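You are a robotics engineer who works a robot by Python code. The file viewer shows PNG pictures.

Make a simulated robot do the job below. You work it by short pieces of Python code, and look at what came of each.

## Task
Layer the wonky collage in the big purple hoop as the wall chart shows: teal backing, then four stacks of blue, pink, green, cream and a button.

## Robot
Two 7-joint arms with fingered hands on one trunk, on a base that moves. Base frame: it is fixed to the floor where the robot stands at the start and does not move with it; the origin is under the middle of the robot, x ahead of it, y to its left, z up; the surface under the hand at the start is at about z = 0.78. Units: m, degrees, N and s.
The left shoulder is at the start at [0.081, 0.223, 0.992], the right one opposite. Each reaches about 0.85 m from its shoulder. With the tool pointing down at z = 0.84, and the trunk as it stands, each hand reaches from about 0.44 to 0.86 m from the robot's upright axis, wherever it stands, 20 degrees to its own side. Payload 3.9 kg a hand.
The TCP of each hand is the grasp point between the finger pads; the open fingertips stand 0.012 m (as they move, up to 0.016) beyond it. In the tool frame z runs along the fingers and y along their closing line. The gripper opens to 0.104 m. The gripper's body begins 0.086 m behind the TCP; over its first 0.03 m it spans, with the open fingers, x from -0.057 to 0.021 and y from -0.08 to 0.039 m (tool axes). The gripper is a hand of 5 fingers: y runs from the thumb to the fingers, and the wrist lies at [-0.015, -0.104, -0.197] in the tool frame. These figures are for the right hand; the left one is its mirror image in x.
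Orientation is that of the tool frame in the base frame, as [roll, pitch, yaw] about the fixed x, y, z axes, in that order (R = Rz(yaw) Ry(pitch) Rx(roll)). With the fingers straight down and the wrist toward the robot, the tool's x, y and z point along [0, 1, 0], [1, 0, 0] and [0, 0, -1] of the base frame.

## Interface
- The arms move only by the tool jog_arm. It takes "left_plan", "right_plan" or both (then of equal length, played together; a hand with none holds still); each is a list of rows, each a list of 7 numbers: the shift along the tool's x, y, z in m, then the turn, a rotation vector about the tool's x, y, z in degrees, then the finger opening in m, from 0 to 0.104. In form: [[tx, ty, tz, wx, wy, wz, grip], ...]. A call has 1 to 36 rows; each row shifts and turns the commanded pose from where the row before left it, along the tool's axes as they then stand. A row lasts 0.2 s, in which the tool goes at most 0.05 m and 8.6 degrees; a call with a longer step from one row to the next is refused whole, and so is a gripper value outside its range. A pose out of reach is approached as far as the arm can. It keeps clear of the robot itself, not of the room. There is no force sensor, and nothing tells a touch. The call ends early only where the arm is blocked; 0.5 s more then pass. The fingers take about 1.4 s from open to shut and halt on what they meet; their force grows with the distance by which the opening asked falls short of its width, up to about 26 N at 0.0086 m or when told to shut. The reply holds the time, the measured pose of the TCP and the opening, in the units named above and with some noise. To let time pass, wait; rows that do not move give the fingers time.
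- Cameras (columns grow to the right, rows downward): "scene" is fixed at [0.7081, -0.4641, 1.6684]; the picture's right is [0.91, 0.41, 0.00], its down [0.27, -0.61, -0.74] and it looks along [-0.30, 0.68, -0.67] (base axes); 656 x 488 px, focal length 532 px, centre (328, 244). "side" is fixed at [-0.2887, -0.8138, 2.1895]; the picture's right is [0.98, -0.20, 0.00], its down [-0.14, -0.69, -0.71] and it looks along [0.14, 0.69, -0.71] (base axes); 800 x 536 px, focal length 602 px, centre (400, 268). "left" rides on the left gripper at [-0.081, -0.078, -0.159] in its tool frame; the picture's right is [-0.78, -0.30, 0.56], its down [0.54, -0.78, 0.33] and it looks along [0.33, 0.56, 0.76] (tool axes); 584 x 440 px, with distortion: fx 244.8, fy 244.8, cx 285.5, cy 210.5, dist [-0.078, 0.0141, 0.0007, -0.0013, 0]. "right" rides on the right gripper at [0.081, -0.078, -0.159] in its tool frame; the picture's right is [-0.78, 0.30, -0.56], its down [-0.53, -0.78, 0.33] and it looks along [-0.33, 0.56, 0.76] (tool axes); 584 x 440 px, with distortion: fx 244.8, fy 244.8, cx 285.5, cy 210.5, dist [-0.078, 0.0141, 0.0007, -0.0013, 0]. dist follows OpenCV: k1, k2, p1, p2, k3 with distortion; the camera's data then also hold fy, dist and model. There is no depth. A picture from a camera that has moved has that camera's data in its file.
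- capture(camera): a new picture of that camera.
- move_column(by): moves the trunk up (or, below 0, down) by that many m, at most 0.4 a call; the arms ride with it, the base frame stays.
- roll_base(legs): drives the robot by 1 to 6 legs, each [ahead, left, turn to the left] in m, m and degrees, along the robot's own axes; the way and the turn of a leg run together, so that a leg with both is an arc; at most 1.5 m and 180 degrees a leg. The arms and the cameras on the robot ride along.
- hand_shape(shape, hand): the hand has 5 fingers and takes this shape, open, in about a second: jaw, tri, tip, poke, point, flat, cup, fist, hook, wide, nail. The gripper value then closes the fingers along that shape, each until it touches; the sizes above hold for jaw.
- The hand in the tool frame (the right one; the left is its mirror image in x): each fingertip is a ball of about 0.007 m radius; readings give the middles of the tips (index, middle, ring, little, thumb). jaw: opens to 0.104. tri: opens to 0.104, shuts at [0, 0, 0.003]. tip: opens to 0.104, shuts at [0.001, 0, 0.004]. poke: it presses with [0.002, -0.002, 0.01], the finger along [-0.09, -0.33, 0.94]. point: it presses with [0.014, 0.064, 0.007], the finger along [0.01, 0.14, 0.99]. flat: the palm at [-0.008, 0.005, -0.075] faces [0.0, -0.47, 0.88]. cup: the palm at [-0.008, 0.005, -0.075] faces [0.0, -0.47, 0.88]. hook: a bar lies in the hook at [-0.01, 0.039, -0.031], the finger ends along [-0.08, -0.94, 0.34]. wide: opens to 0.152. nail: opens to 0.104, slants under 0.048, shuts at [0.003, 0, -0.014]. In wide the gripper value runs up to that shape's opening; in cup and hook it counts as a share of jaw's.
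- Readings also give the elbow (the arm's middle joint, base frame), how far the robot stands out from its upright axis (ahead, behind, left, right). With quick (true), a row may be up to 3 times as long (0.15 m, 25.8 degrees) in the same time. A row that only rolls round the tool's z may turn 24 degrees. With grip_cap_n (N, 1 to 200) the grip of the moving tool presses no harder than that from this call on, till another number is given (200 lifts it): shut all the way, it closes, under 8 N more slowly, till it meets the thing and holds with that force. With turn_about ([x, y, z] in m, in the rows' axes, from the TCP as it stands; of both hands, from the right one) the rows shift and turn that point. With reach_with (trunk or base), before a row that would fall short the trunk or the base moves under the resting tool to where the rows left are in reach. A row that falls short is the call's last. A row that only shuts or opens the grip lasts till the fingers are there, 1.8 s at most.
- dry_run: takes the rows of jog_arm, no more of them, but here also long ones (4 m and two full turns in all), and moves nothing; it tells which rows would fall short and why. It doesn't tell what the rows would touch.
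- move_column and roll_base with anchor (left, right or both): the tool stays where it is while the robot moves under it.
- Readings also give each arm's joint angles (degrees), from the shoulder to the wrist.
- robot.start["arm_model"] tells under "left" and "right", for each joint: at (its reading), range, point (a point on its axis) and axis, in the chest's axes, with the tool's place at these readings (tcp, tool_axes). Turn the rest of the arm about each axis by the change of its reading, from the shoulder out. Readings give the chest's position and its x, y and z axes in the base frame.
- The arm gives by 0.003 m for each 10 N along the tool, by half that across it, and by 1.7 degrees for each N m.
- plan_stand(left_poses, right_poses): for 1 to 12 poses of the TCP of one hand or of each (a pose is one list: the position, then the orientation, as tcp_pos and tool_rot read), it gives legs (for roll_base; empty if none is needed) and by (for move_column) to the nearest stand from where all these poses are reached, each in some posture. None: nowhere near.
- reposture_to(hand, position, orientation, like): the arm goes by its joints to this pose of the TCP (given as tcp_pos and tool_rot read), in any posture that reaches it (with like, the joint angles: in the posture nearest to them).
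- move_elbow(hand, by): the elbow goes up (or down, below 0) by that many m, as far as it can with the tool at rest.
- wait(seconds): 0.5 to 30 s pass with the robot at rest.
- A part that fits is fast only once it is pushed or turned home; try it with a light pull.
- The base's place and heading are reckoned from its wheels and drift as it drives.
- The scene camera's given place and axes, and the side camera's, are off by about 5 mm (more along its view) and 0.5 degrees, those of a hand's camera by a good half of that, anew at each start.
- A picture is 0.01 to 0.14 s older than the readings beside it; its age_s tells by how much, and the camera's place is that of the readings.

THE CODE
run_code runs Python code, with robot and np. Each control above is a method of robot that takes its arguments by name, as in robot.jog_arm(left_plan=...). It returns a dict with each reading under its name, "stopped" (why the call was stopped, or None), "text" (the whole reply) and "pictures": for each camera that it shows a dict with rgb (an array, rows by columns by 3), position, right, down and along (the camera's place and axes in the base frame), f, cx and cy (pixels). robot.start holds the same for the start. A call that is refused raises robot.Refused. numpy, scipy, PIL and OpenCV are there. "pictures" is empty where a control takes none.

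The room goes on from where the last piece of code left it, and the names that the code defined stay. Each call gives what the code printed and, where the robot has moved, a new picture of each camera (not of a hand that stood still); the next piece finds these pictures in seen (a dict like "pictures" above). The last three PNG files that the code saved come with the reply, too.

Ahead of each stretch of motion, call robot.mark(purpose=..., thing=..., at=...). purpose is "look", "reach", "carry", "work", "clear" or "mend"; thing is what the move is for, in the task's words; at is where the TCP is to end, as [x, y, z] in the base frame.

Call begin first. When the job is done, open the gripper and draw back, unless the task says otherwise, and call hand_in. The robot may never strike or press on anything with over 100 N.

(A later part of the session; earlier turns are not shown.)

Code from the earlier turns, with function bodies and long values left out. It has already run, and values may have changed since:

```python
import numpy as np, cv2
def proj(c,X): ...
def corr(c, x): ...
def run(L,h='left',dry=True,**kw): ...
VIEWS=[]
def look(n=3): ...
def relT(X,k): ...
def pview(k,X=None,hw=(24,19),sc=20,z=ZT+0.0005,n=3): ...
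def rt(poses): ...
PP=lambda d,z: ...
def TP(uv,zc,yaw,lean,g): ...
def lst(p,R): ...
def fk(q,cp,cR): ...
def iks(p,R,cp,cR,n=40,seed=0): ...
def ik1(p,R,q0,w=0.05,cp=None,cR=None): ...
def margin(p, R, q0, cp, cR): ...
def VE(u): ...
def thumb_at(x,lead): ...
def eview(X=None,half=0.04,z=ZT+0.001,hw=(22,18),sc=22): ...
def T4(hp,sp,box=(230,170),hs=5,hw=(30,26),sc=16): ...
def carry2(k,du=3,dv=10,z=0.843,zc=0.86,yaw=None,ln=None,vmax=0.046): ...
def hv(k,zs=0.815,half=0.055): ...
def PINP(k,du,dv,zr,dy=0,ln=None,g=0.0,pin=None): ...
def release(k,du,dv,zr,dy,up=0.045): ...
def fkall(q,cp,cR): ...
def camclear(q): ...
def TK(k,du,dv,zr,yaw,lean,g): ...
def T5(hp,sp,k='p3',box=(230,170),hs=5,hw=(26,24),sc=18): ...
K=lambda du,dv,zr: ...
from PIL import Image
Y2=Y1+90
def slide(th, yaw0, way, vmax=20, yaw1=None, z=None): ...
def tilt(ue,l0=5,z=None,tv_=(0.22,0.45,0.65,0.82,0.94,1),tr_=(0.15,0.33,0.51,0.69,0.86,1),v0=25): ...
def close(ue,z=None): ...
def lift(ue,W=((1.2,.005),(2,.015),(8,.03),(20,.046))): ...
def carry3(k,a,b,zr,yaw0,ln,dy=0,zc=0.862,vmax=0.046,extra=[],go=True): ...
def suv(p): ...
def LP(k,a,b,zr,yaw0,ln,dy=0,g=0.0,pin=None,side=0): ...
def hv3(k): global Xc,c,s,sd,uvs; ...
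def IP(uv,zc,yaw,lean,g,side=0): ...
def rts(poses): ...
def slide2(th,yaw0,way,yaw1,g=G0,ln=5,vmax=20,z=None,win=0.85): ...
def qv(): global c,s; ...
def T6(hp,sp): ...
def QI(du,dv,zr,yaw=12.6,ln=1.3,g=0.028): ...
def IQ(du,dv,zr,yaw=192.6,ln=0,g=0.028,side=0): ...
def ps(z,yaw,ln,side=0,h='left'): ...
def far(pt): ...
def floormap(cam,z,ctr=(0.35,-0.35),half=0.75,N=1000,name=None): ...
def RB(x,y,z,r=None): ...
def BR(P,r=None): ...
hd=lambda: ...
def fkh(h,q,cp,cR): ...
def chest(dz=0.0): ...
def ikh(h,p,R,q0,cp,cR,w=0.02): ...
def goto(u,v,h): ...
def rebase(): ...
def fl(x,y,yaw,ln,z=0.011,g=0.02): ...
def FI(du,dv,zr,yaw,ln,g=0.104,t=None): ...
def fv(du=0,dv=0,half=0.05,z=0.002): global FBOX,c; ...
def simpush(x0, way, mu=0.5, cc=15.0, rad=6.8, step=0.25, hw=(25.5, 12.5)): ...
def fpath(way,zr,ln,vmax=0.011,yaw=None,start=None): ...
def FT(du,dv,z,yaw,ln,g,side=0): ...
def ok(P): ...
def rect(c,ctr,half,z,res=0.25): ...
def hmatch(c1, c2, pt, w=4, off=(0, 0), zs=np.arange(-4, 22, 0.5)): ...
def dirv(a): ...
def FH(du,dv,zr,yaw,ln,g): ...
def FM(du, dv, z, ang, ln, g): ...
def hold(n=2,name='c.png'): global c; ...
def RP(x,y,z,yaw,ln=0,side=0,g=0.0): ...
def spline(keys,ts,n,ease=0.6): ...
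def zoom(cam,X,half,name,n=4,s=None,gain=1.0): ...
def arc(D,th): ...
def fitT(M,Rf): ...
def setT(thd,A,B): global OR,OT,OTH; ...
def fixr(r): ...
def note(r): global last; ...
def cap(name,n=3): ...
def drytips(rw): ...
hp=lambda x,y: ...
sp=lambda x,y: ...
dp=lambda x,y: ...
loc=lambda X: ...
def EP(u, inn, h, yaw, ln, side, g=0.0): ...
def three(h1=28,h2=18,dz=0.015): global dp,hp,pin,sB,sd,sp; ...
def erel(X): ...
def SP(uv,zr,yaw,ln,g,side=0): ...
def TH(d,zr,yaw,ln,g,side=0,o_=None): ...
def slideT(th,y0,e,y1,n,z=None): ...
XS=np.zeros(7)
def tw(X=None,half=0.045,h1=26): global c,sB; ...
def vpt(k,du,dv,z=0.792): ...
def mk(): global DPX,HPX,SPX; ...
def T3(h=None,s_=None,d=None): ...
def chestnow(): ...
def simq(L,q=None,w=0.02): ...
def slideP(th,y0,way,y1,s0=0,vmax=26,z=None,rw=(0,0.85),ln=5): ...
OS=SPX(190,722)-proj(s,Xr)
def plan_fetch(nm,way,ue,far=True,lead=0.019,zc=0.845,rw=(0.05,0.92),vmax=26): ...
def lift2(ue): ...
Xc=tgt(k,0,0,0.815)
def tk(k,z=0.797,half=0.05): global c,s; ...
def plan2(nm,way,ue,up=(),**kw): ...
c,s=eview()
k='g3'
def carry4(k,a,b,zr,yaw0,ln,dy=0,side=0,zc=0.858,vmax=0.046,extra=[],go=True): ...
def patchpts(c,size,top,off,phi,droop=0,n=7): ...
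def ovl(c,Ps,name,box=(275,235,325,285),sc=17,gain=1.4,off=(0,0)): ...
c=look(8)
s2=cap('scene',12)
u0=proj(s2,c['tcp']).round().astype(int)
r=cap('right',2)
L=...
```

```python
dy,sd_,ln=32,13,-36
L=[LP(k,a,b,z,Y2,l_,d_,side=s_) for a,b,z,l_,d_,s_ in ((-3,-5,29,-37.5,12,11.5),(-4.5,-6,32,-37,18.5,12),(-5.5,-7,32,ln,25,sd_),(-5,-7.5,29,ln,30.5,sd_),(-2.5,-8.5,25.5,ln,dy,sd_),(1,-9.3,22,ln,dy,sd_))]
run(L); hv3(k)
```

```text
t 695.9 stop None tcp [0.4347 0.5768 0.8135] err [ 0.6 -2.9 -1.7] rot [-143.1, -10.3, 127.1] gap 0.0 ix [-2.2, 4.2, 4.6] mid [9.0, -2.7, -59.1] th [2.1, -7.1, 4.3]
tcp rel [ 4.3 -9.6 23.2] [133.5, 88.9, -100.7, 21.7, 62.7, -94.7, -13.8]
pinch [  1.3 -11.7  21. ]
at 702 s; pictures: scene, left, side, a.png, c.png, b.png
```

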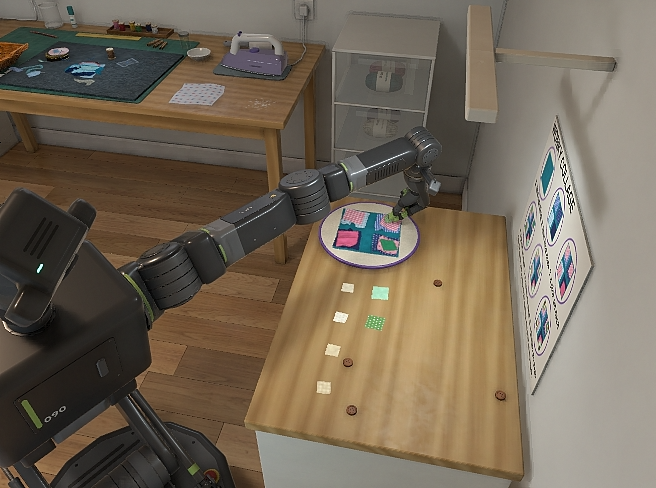

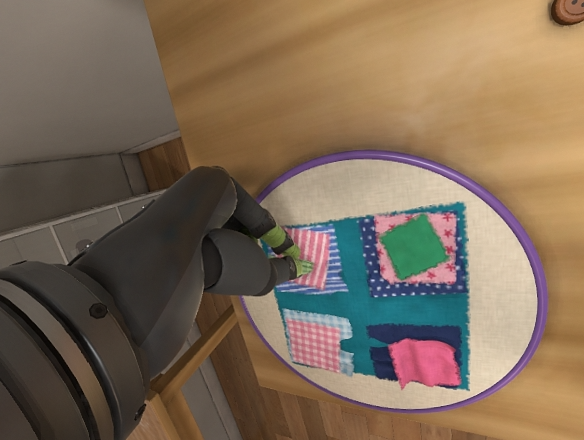

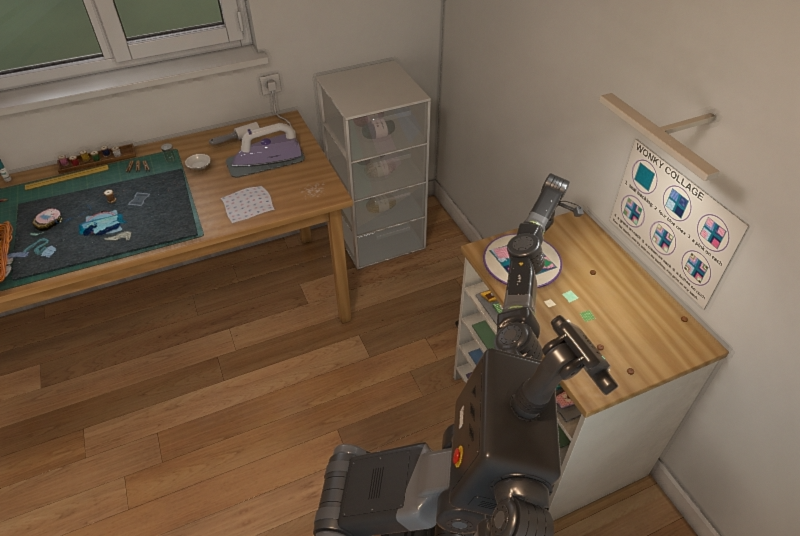

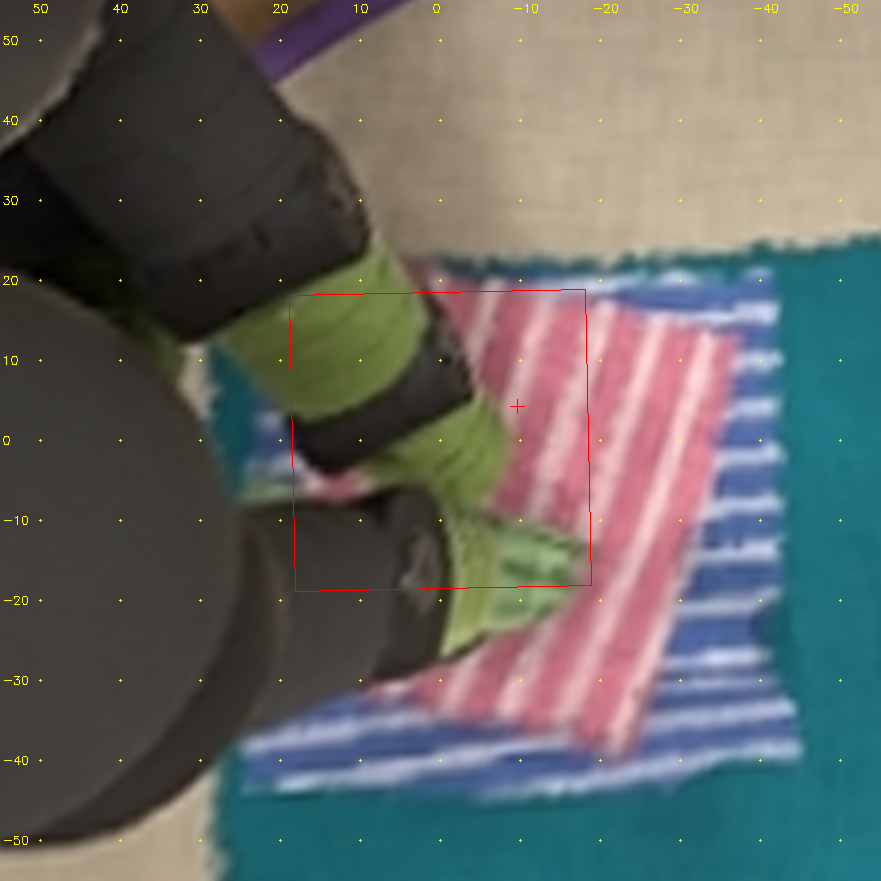

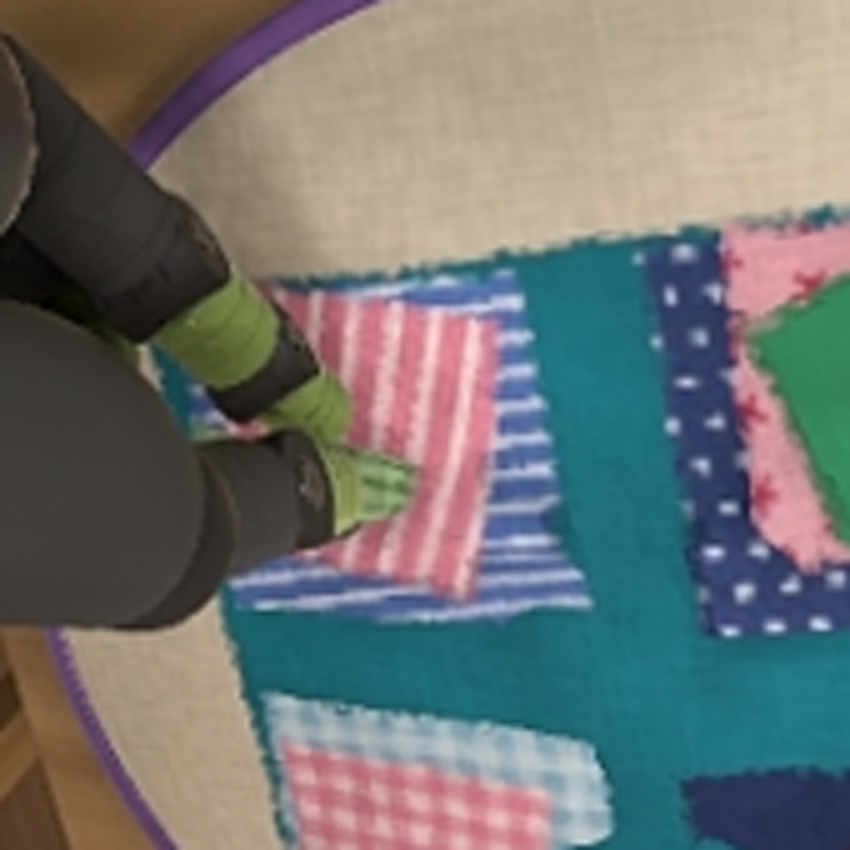

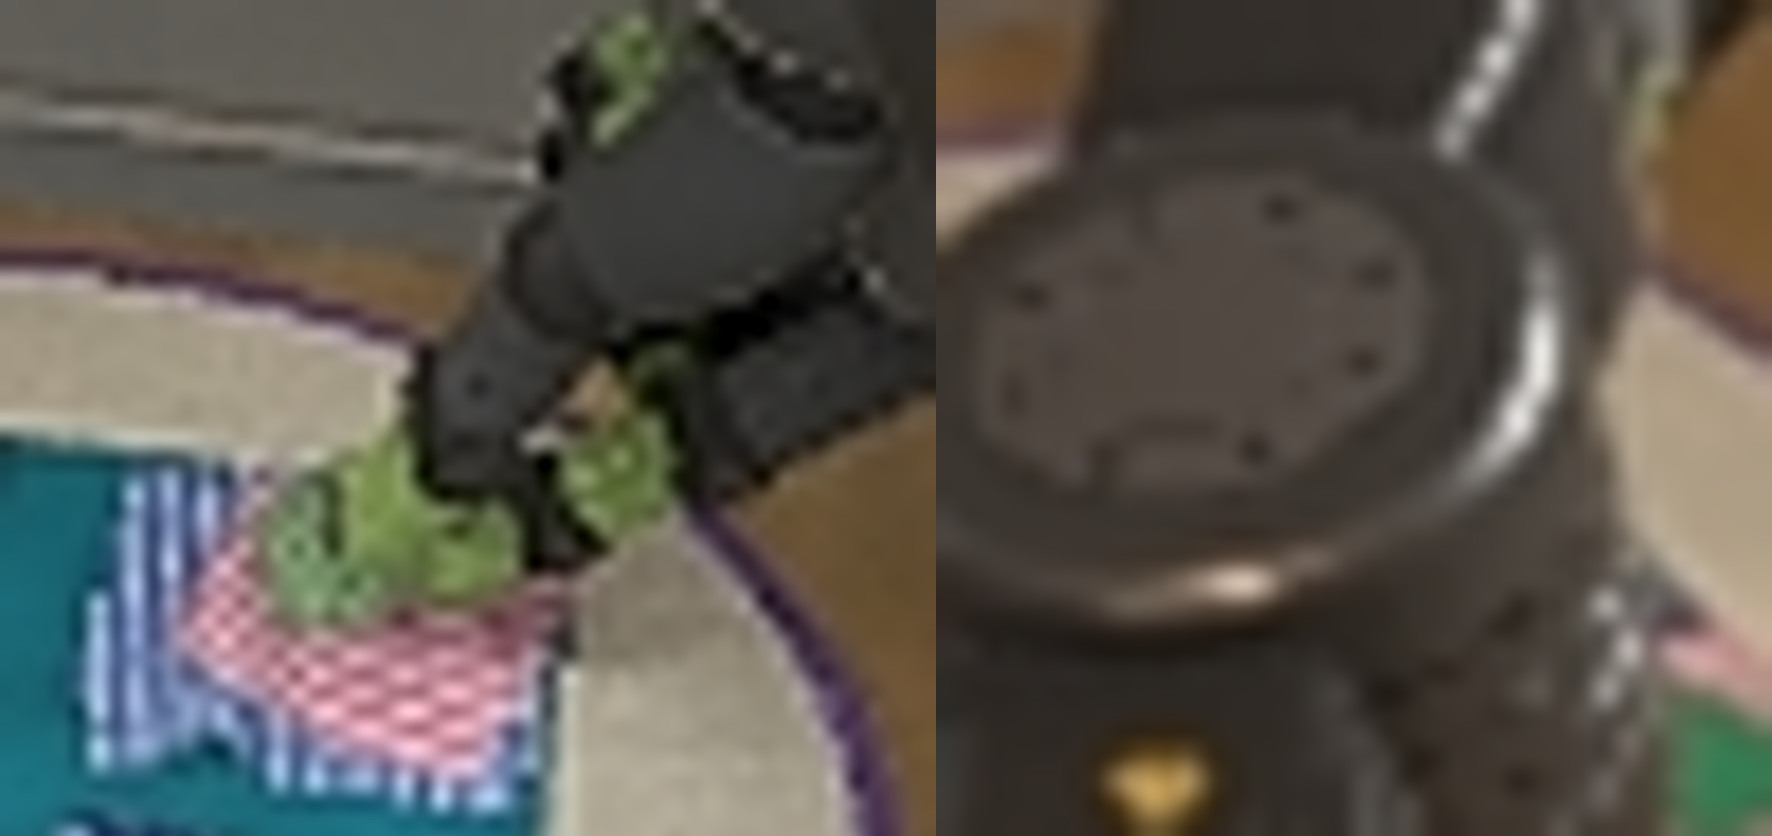

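```python
robot.mark(purpose='mend',thing='re-lay the arched green patch on stack 3',at=[float(v) for v in LP(k,3,-6,21,Y2,-38,18,side=12)[0]])
L=[LP(k,a,b,z,Y2,l_,d_,side=s_) for a,b,z,l_,d_,s_ in ((0.5,-8.5,28,-36,30,13),(-3,-6.5,36,-37,25,12.5),(-10,-3.5,40,-38,20,12),(-16,-1.5,39,-39,18,12))]
run(L); hv3(k)
```

```text
t 703.0 stop None tcp [0.415  0.5826 0.831 ] err [-1.4 -0.4 -1. ] rot [-140.3, -9.0, 113.3] gap 0.0 ix [-2.2, 4.2, 4.6] mid [9.0, -2.7, -59.1] th [2.1, -7.1, 4.3]
tcp rel [-13.6  -0.7  40. ] [138.3, 90.6, -95.4, 24.4, 53.9, -99.2, -28.5]
pinch [-17.1  -2.1  38. ]
at 711 s; pictures: scene, left, side, a.png, c.png, b.png
```

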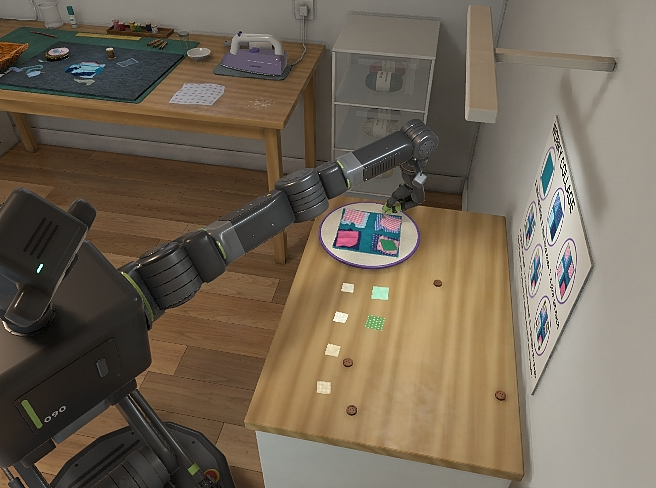

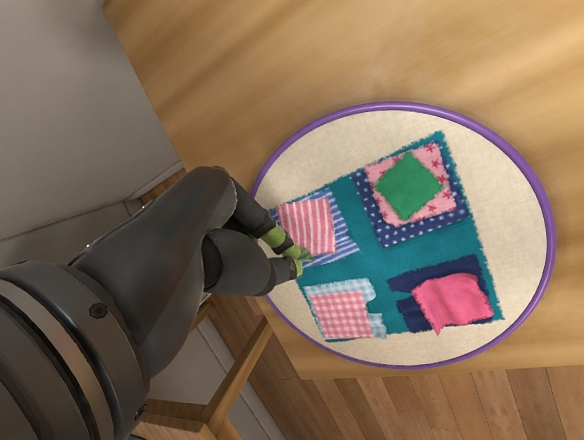

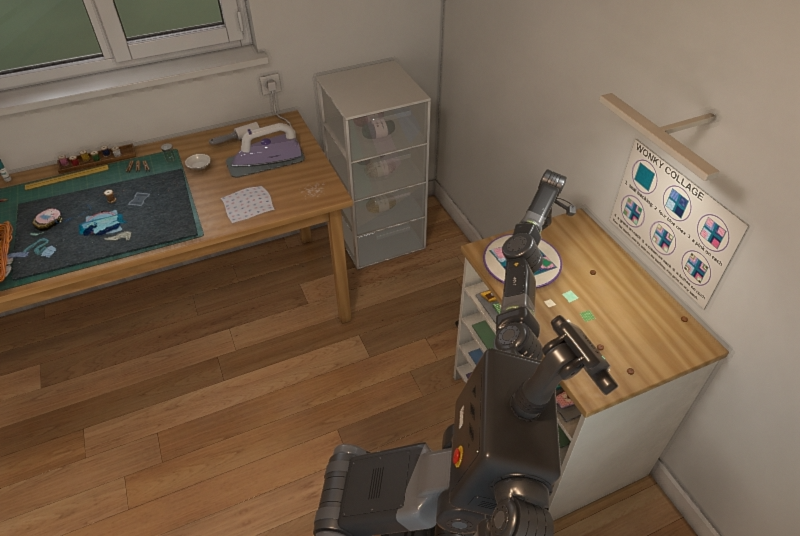

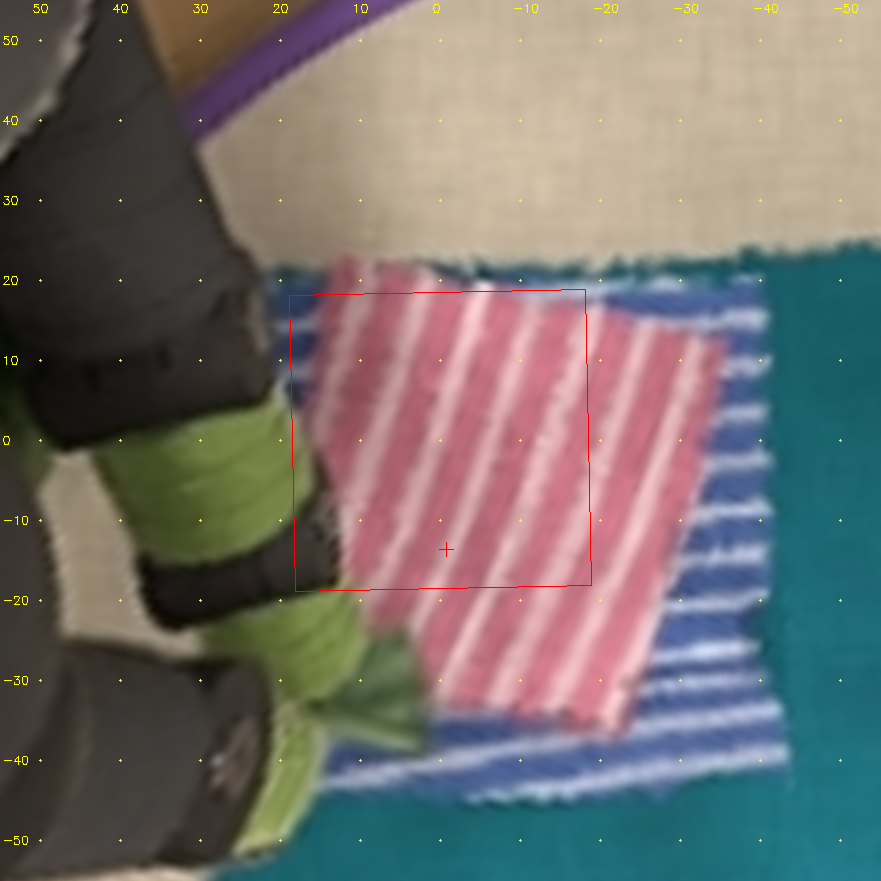

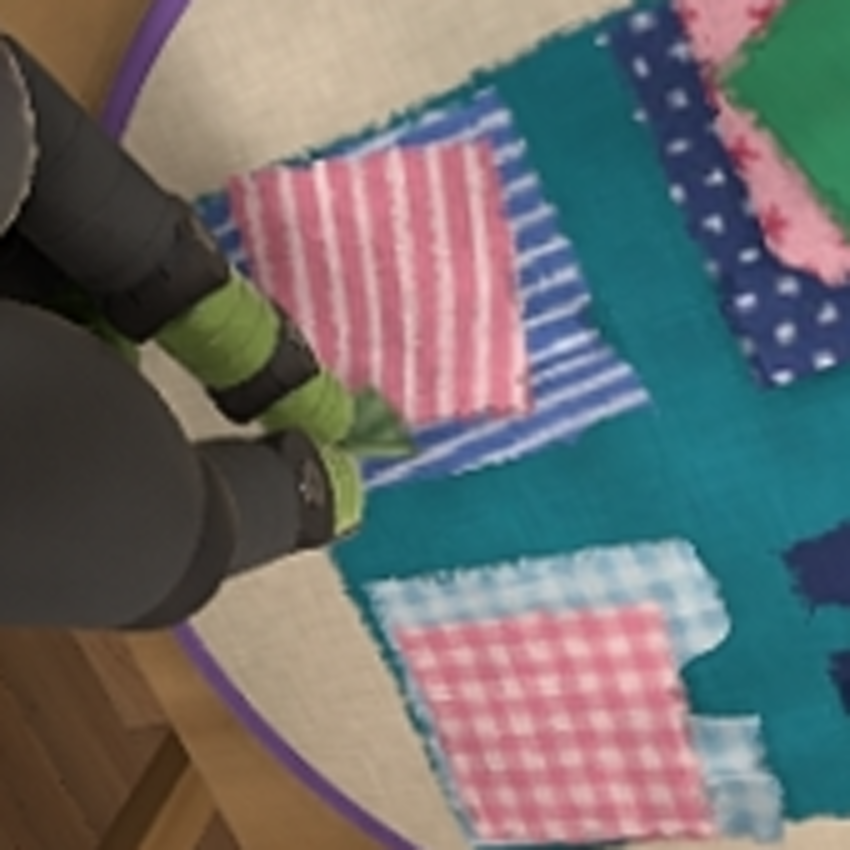

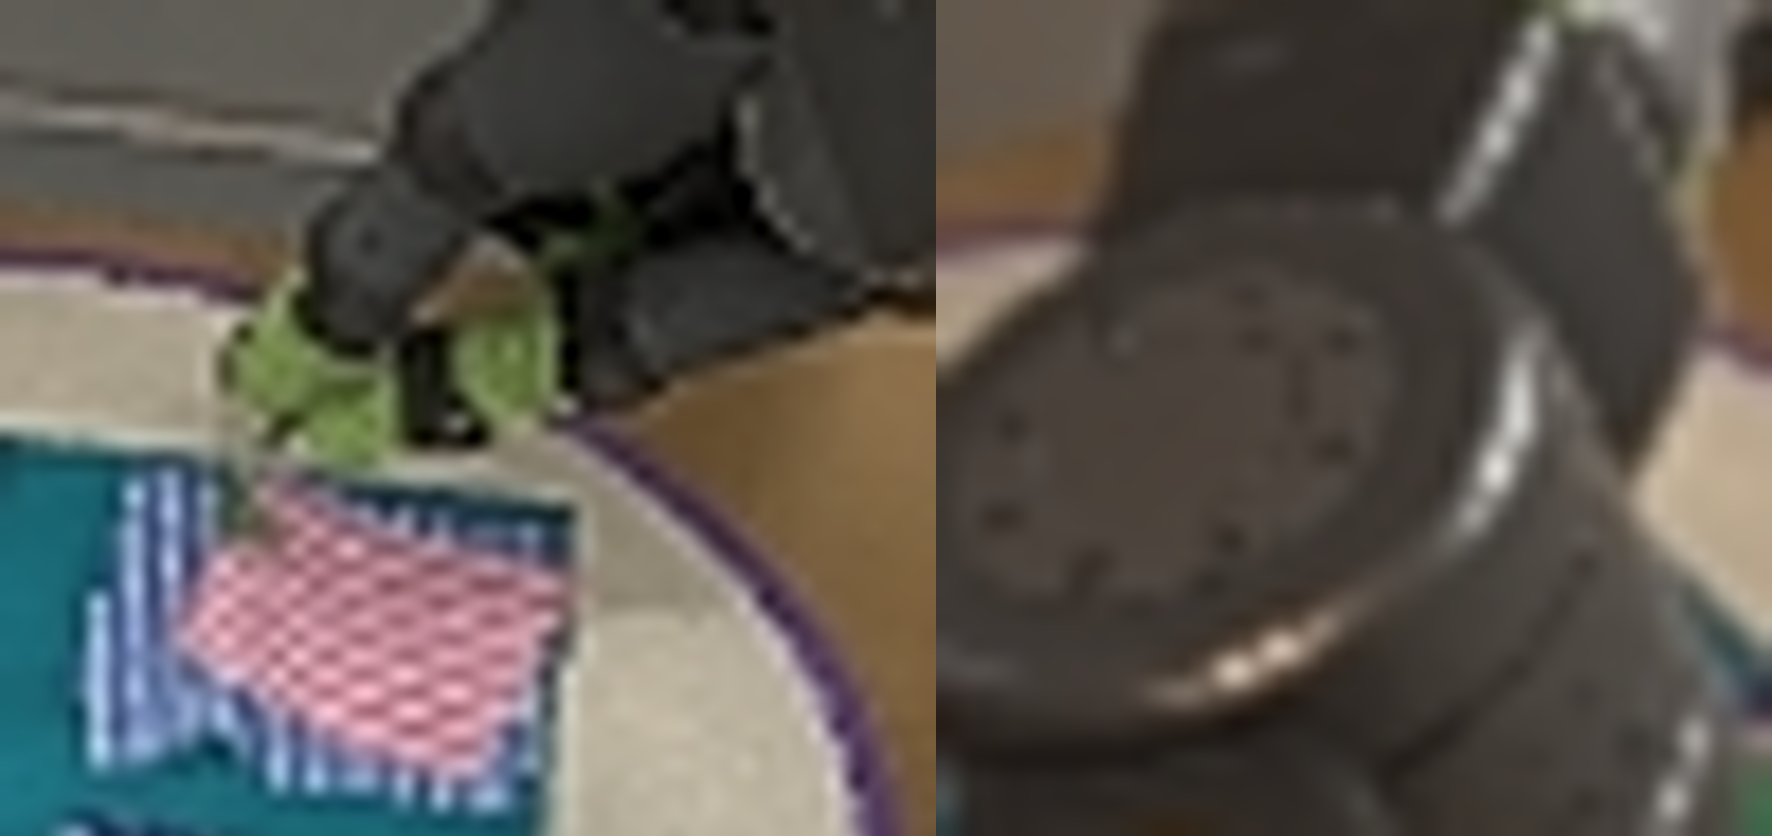

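```python
W=((-18,-4,45,-38,23,12.5),(-22,-9,47,-37,30,13),(-25.5,-13.5,46,-36,37,13.5),(-25.5,-15,42,-35.5,40,14),(-21.5,-14.5,37.5,-35.5,40,14),(-15.5,-13.3,33,-35.5,40,14),(-9,-11.8,28.5,-35.5,40,14),(-3.5,-10.5,24.7,-35.5,40,14),(0,-9.5,22,-35.5,40,14))
L=[LP(k,a,b,z,Y2,l_,d_,side=s_) for a,b,z,l_,d_,s_ in W]
ex=[LP(k,1,-12,28,Y2,-35,40,0.023,side=15),LP(k,9,-15,32,Y2,-34,38,0.023,side=16)]
print(rt(L+ex)[:200]); print([q[0][3] for q in simq(L+ex)])
run(L[:4]); hv3(k)
```

```text
OK
[np.float64(26.0), np.float64(31.0), np.float64(35.0), np.float64(37.0), np.float64(35.0), np.float64(31.0), np.float64(27.0), np.float64(21.0), np.float64(16.0), np.float64(22.0), np.float64(25.0)]
t 717.7 stop None tcp [0.4072 0.5667 0.834 ] err [-2.  -1.9 -1.2] rot [-143.7, -11.1, 134.5] gap 0.0 ix [-2.2, 4.2, 4.6] mid [9.0, -2.7, -59.1] th [3.8, -8.3, 4.7]
tcp rel [-23.9 -14.8  43.6] [141.3, 98.0, -91.1, 39.3, 46.8, -106.2, -4.0]
pinch [-26.6 -17.2  41.4]
at 718 s; pictures: scene, left, side, a.png, c.png, b.png
```

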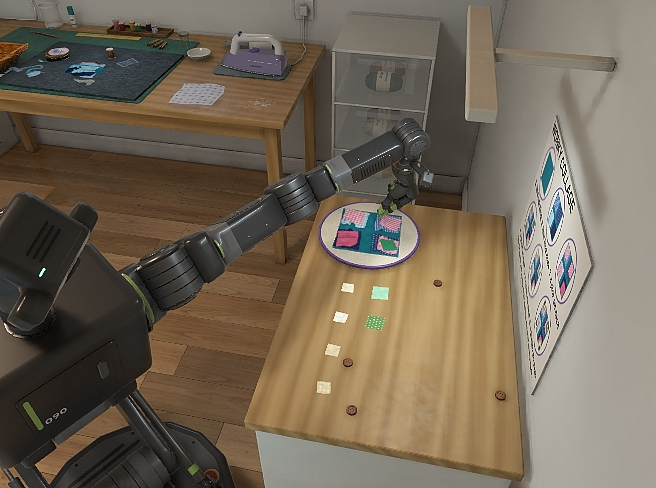

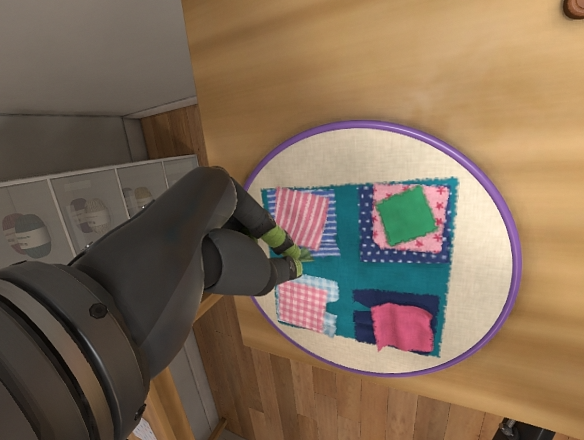

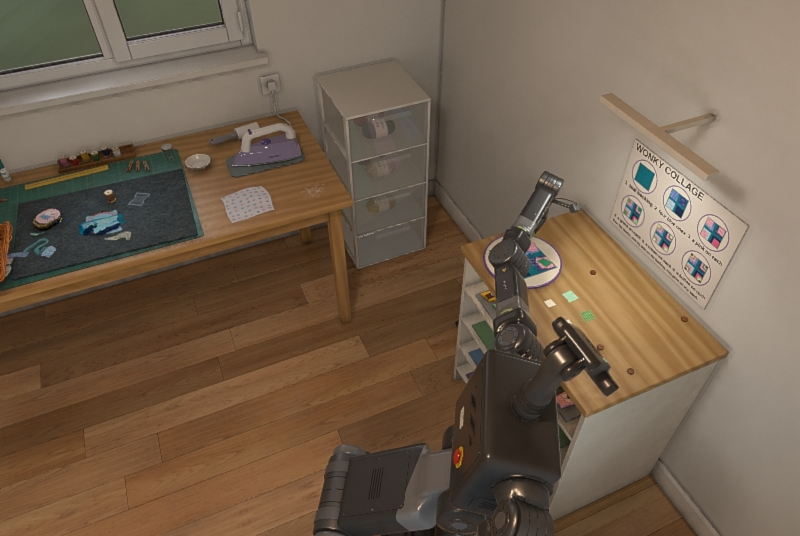

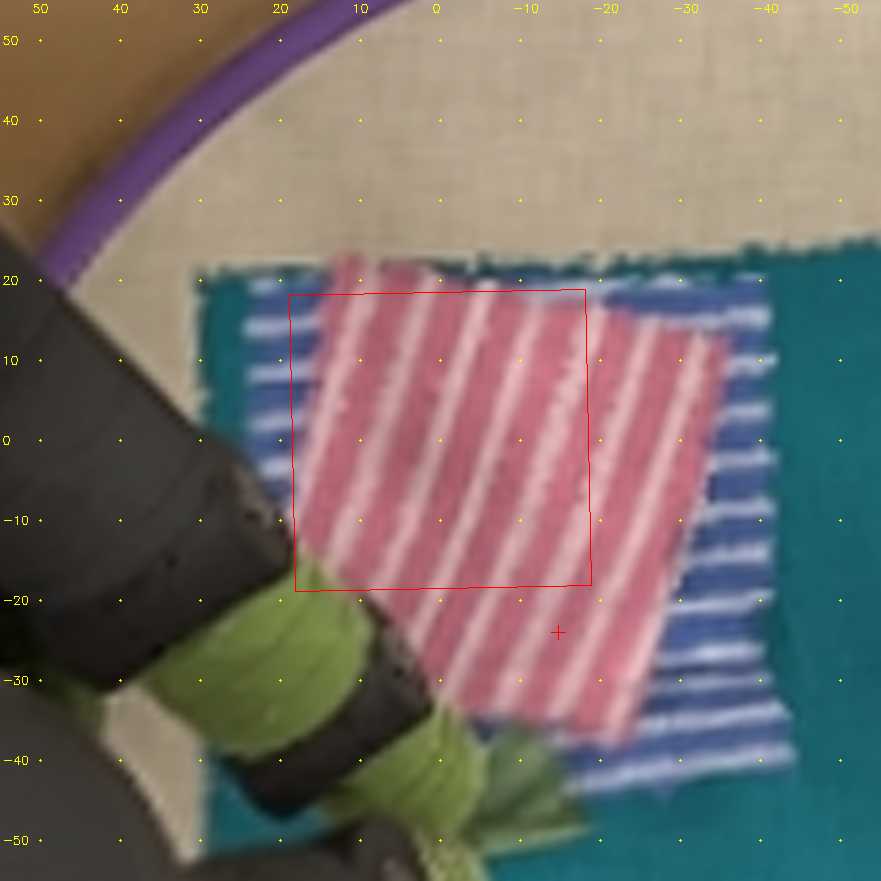

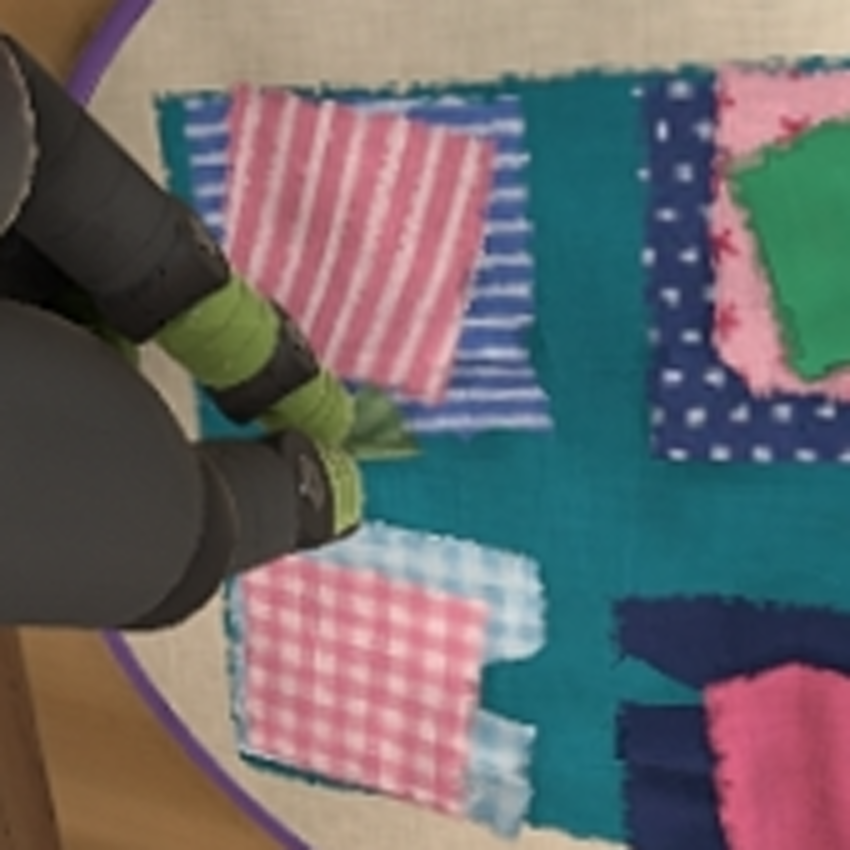

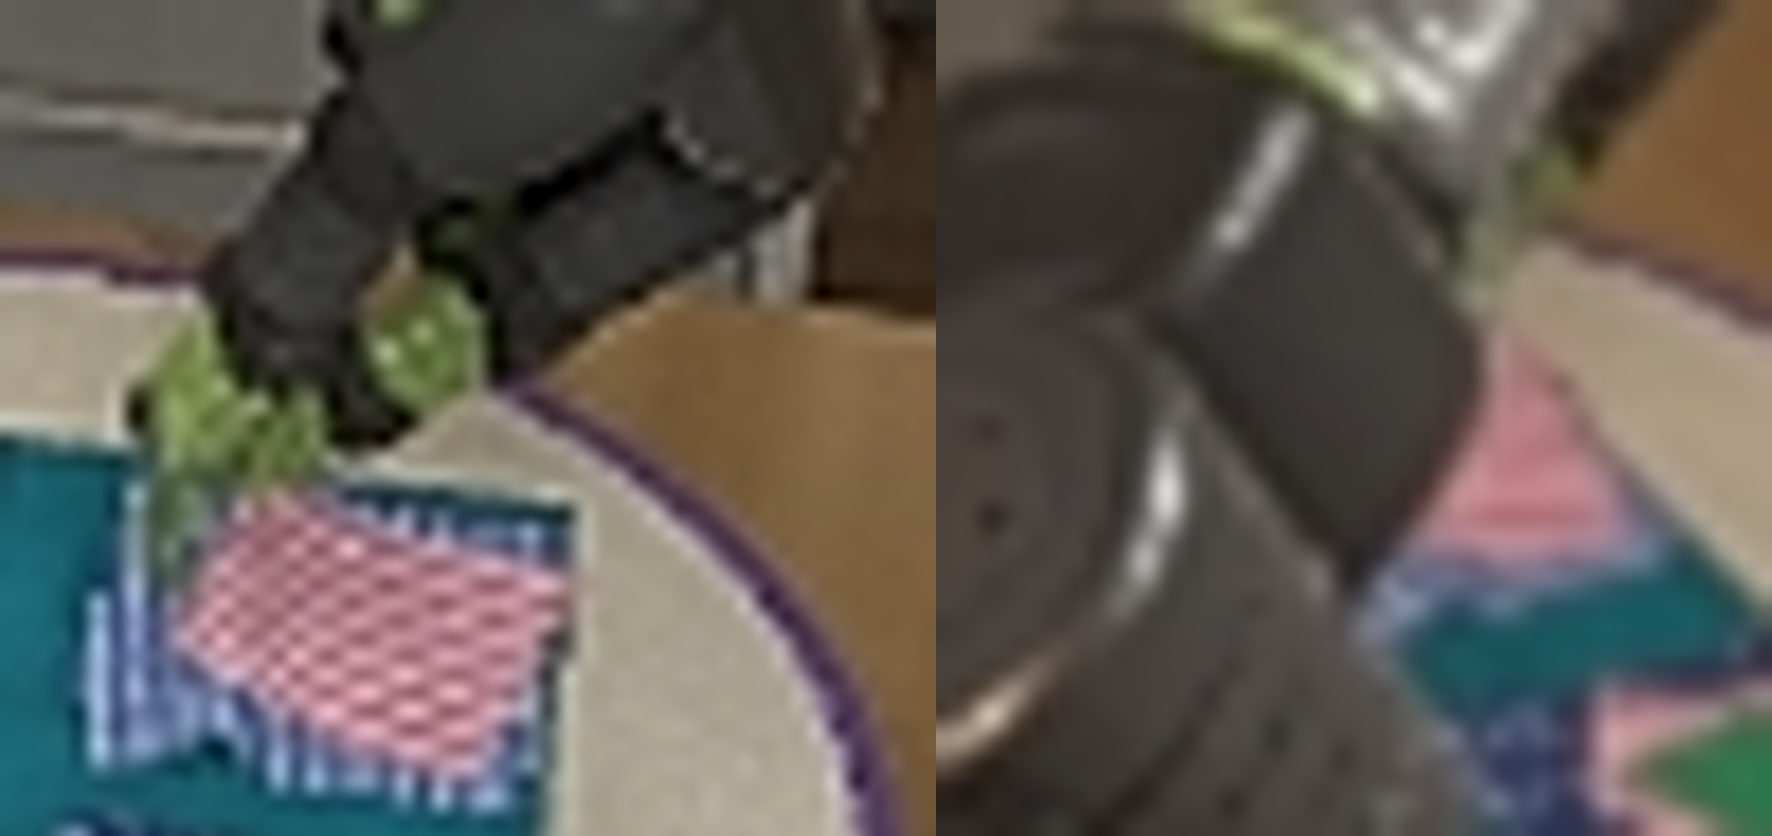

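```python
mk(); u0=proj(corr(s,XS),Xc).round().astype(int)-[26,24]
def scrop(X): return ((proj(s,X)+OS-u0+0.5)*18-0.5).round()
cP=VIEWS[-2]
for nm,h in (('TR',(-48.5,-18.8)),('mid',(-42,-15)),('BR',(-35.5,-11))):
    G=vpt(k,*h); print(nm)
    for z in (48,42,36,30,24,18,12,6):
        t=(z/1000+0.791-G[2])/(c['position'][2]-G[2]); X=G+(c['position']-G)*t; Xt=c['R'].T@(X-c['tcp']); Xp=cP['tcp']+cP['R']@Xt
        print('  ',relT(X,k),'tool',((Xt-(c['tips'][0]+c['tips'][4])/2)*1000).round(1),'scene now',scrop(X),'before',scrop(Xp))
s2=cap('scene',16); q=proj(s2,c['tcp']).round().astype(int)
im=cv2.resize(np.clip(s2['rgb'][u0[1]+14:u0[1]+40,u0[0]+2:u0[0]+26]*1.25,0,255).astype(np.uint8),None,fx=36,fy=36,interpolation=cv2.INTER_LANCZOS4); Image.fromarray(im).save('b.png')
c=look(8); Image.fromarray(cv2.resize(np.clip(c['rgb'][235:280,278:323]*1.7,0,255).astype(np.uint8),None,fx=20,fy=20,interpolation=cv2.INTER_LANCZOS4)).save('c.png')
```

```text
TR
   [-21.8 -36.3  48. ] tool [-18.8 -10.6  -5.3] scene now [249. 466.] before [283. 417.]
   [-25.2 -34.   42. ] tool [-16.3  -8.    1. ] scene now [224. 486.] before [263. 435.]
   [-28.6 -31.8  36. ] tool [-13.8  -5.5   7.3] scene now [199. 507.] before [244. 453.]
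   [-32.  -29.6  30. ] tool [-11.4  -2.9  13.6] scene now [174. 527.] before [225. 471.]
   [-35.4 -27.3  24. ] tool [-8.9 -0.3 20. ] scene now [150. 547.] before [206. 489.]
   [-38.8 -25.1  18. ] tool [-6.4  2.2 26.3] scene now [125. 567.] before [187. 506.]
   [-42.3 -22.9  12. ] tool [-3.9  4.8 32.6] scene now [101. 587.] before [169. 523.]
   [-45.7 -20.7   6. ] tool [-1.4  7.4 38.9] scene now [ 77. 606.] before [150. 541.]
mid
   [-16.9 -33.4  48. ] tool [-19.1  -6.   -8.7] scene now [287. 458.] before [324. 420.]
   [-20.1 -31.   42. ] tool [-16.6  -3.2  -2.5] scene now [264. 478.] before [306. 438.]
   [-23.3 -28.7  36. ] tool [-14.1  -0.5   3.6] scene now [240. 498.] before [288. 456.]
   [-26.5 -26.3  30. ] tool [-11.6   2.3   9.8] scene now [216. 518.] before [270. 474.]
   [-29.7 -24.   24. ] tool [-9.1  5.  16. ] scene now [193. 538.] before [252. 492.]
   [-32.9 -21.6  18. ] tool [-6.7  7.8 22.1] scene now [170. 558.] before [235. 510.]
   [-36.1 -19.3  12. ] tool [-4.2 10.5 28.3] scene now [147. 577.] before [218. 527.]
   [-39.3 -17.    6. ] tool [-1.7 13.3 34.5] scene now [125. 596.] before [201. 544.]
BR
   [-11.9 -30.3  48. ] tool [-19.2  -1.3 -12.2] scene now [326. 449.] before [365. 422.]
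   [-14.9 -27.9  42. ] tool [-16.7   1.6  -6.1] scene now [303. 469.] before [349. 441.]
   [-17.9 -25.4  36. ] tool [-14.2   4.6  -0.1] scene now [281. 489.] before [332. 459.]
   [-20.9 -22.9  30. ] tool [-11.7   7.5   5.9] scene now [259. 509.] before [316. 477.]
   [-24.  -20.5  24. ] tool [-9.3 10.4 12. ] scene now [237. 528.] before [299. 495.]
   [-27. -18.  18.] tool [-6.8 13.4 18. ] scene now [215. 548.] before [283. 513.]
   [-30.  -15.5  12. ] tool [-4.3 16.3 24. ] scene now [194. 567.] before [267. 530.]
   [-33.  -13.1   6. ] tool [-1.8 19.2 30.1] scene now [172. 586.] before [252. 547.]
at 718 s; pictures: b.png, c.png
```

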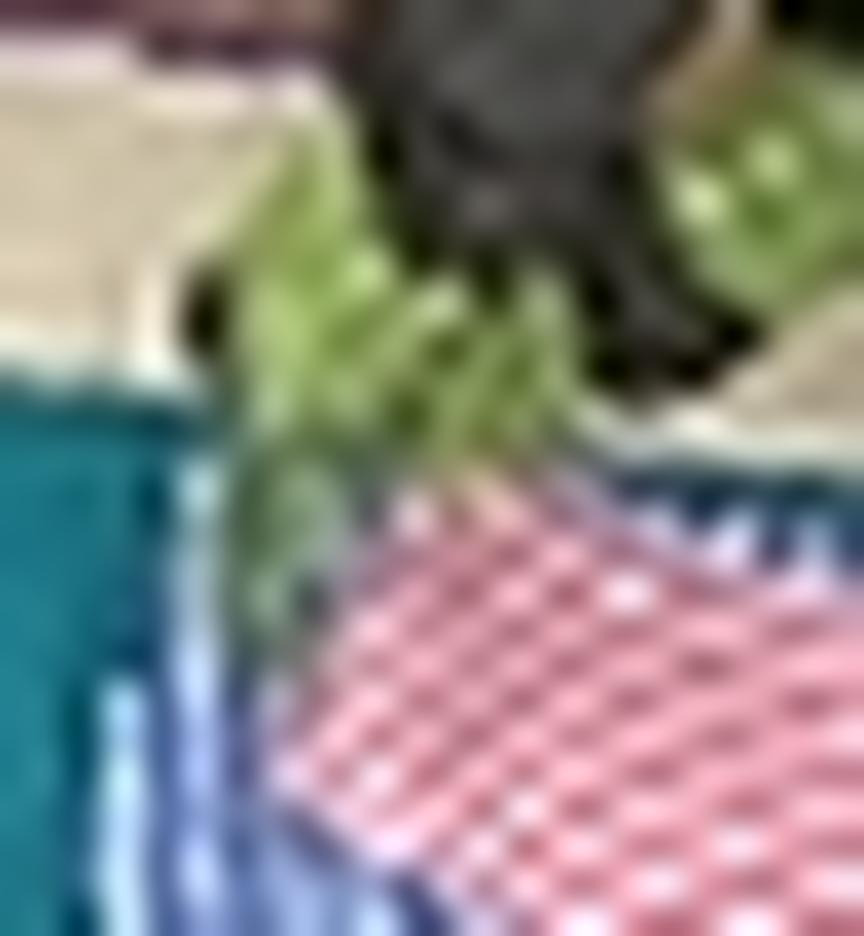

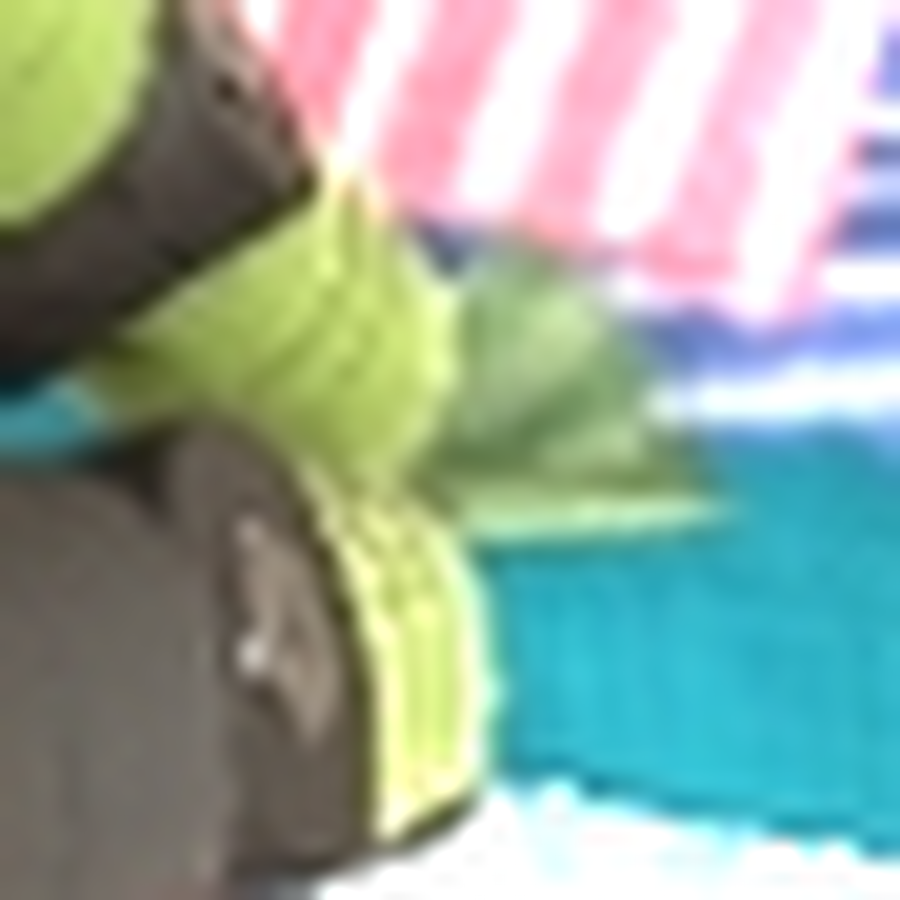

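```python
W=((-20.5,-14.5,38.5),(-13.5,-13,35),(-7,-11.5,30.5),(-2.5,-10.3,26),(0.5,-9.5,22.3))
L=[LP(k,a,b,z,Y2,-35.5,40,side=14) for a,b,z in W]
run(L); hv3(k)
```

```text
t 719.0 stop None tcp [0.4327 0.578  0.815 ] err [-0.6 -1.6 -0.5] rot [-143.7, -11.1, 134.4] gap 0.0 ix [-2.2, 4.2, 4.6] mid [9.0, -2.7, -59.1] th [3.8, -8.3, 4.7]
tcp rel [ 2.5 -9.  24.2] [136.3, 89.3, -100.3, 22.0, 59.0, -96.2, -7.3]
pinch [ -0.2 -11.4  22. ]
at 719 s; pictures: scene, left, side, a.png, c.png, b.png
```

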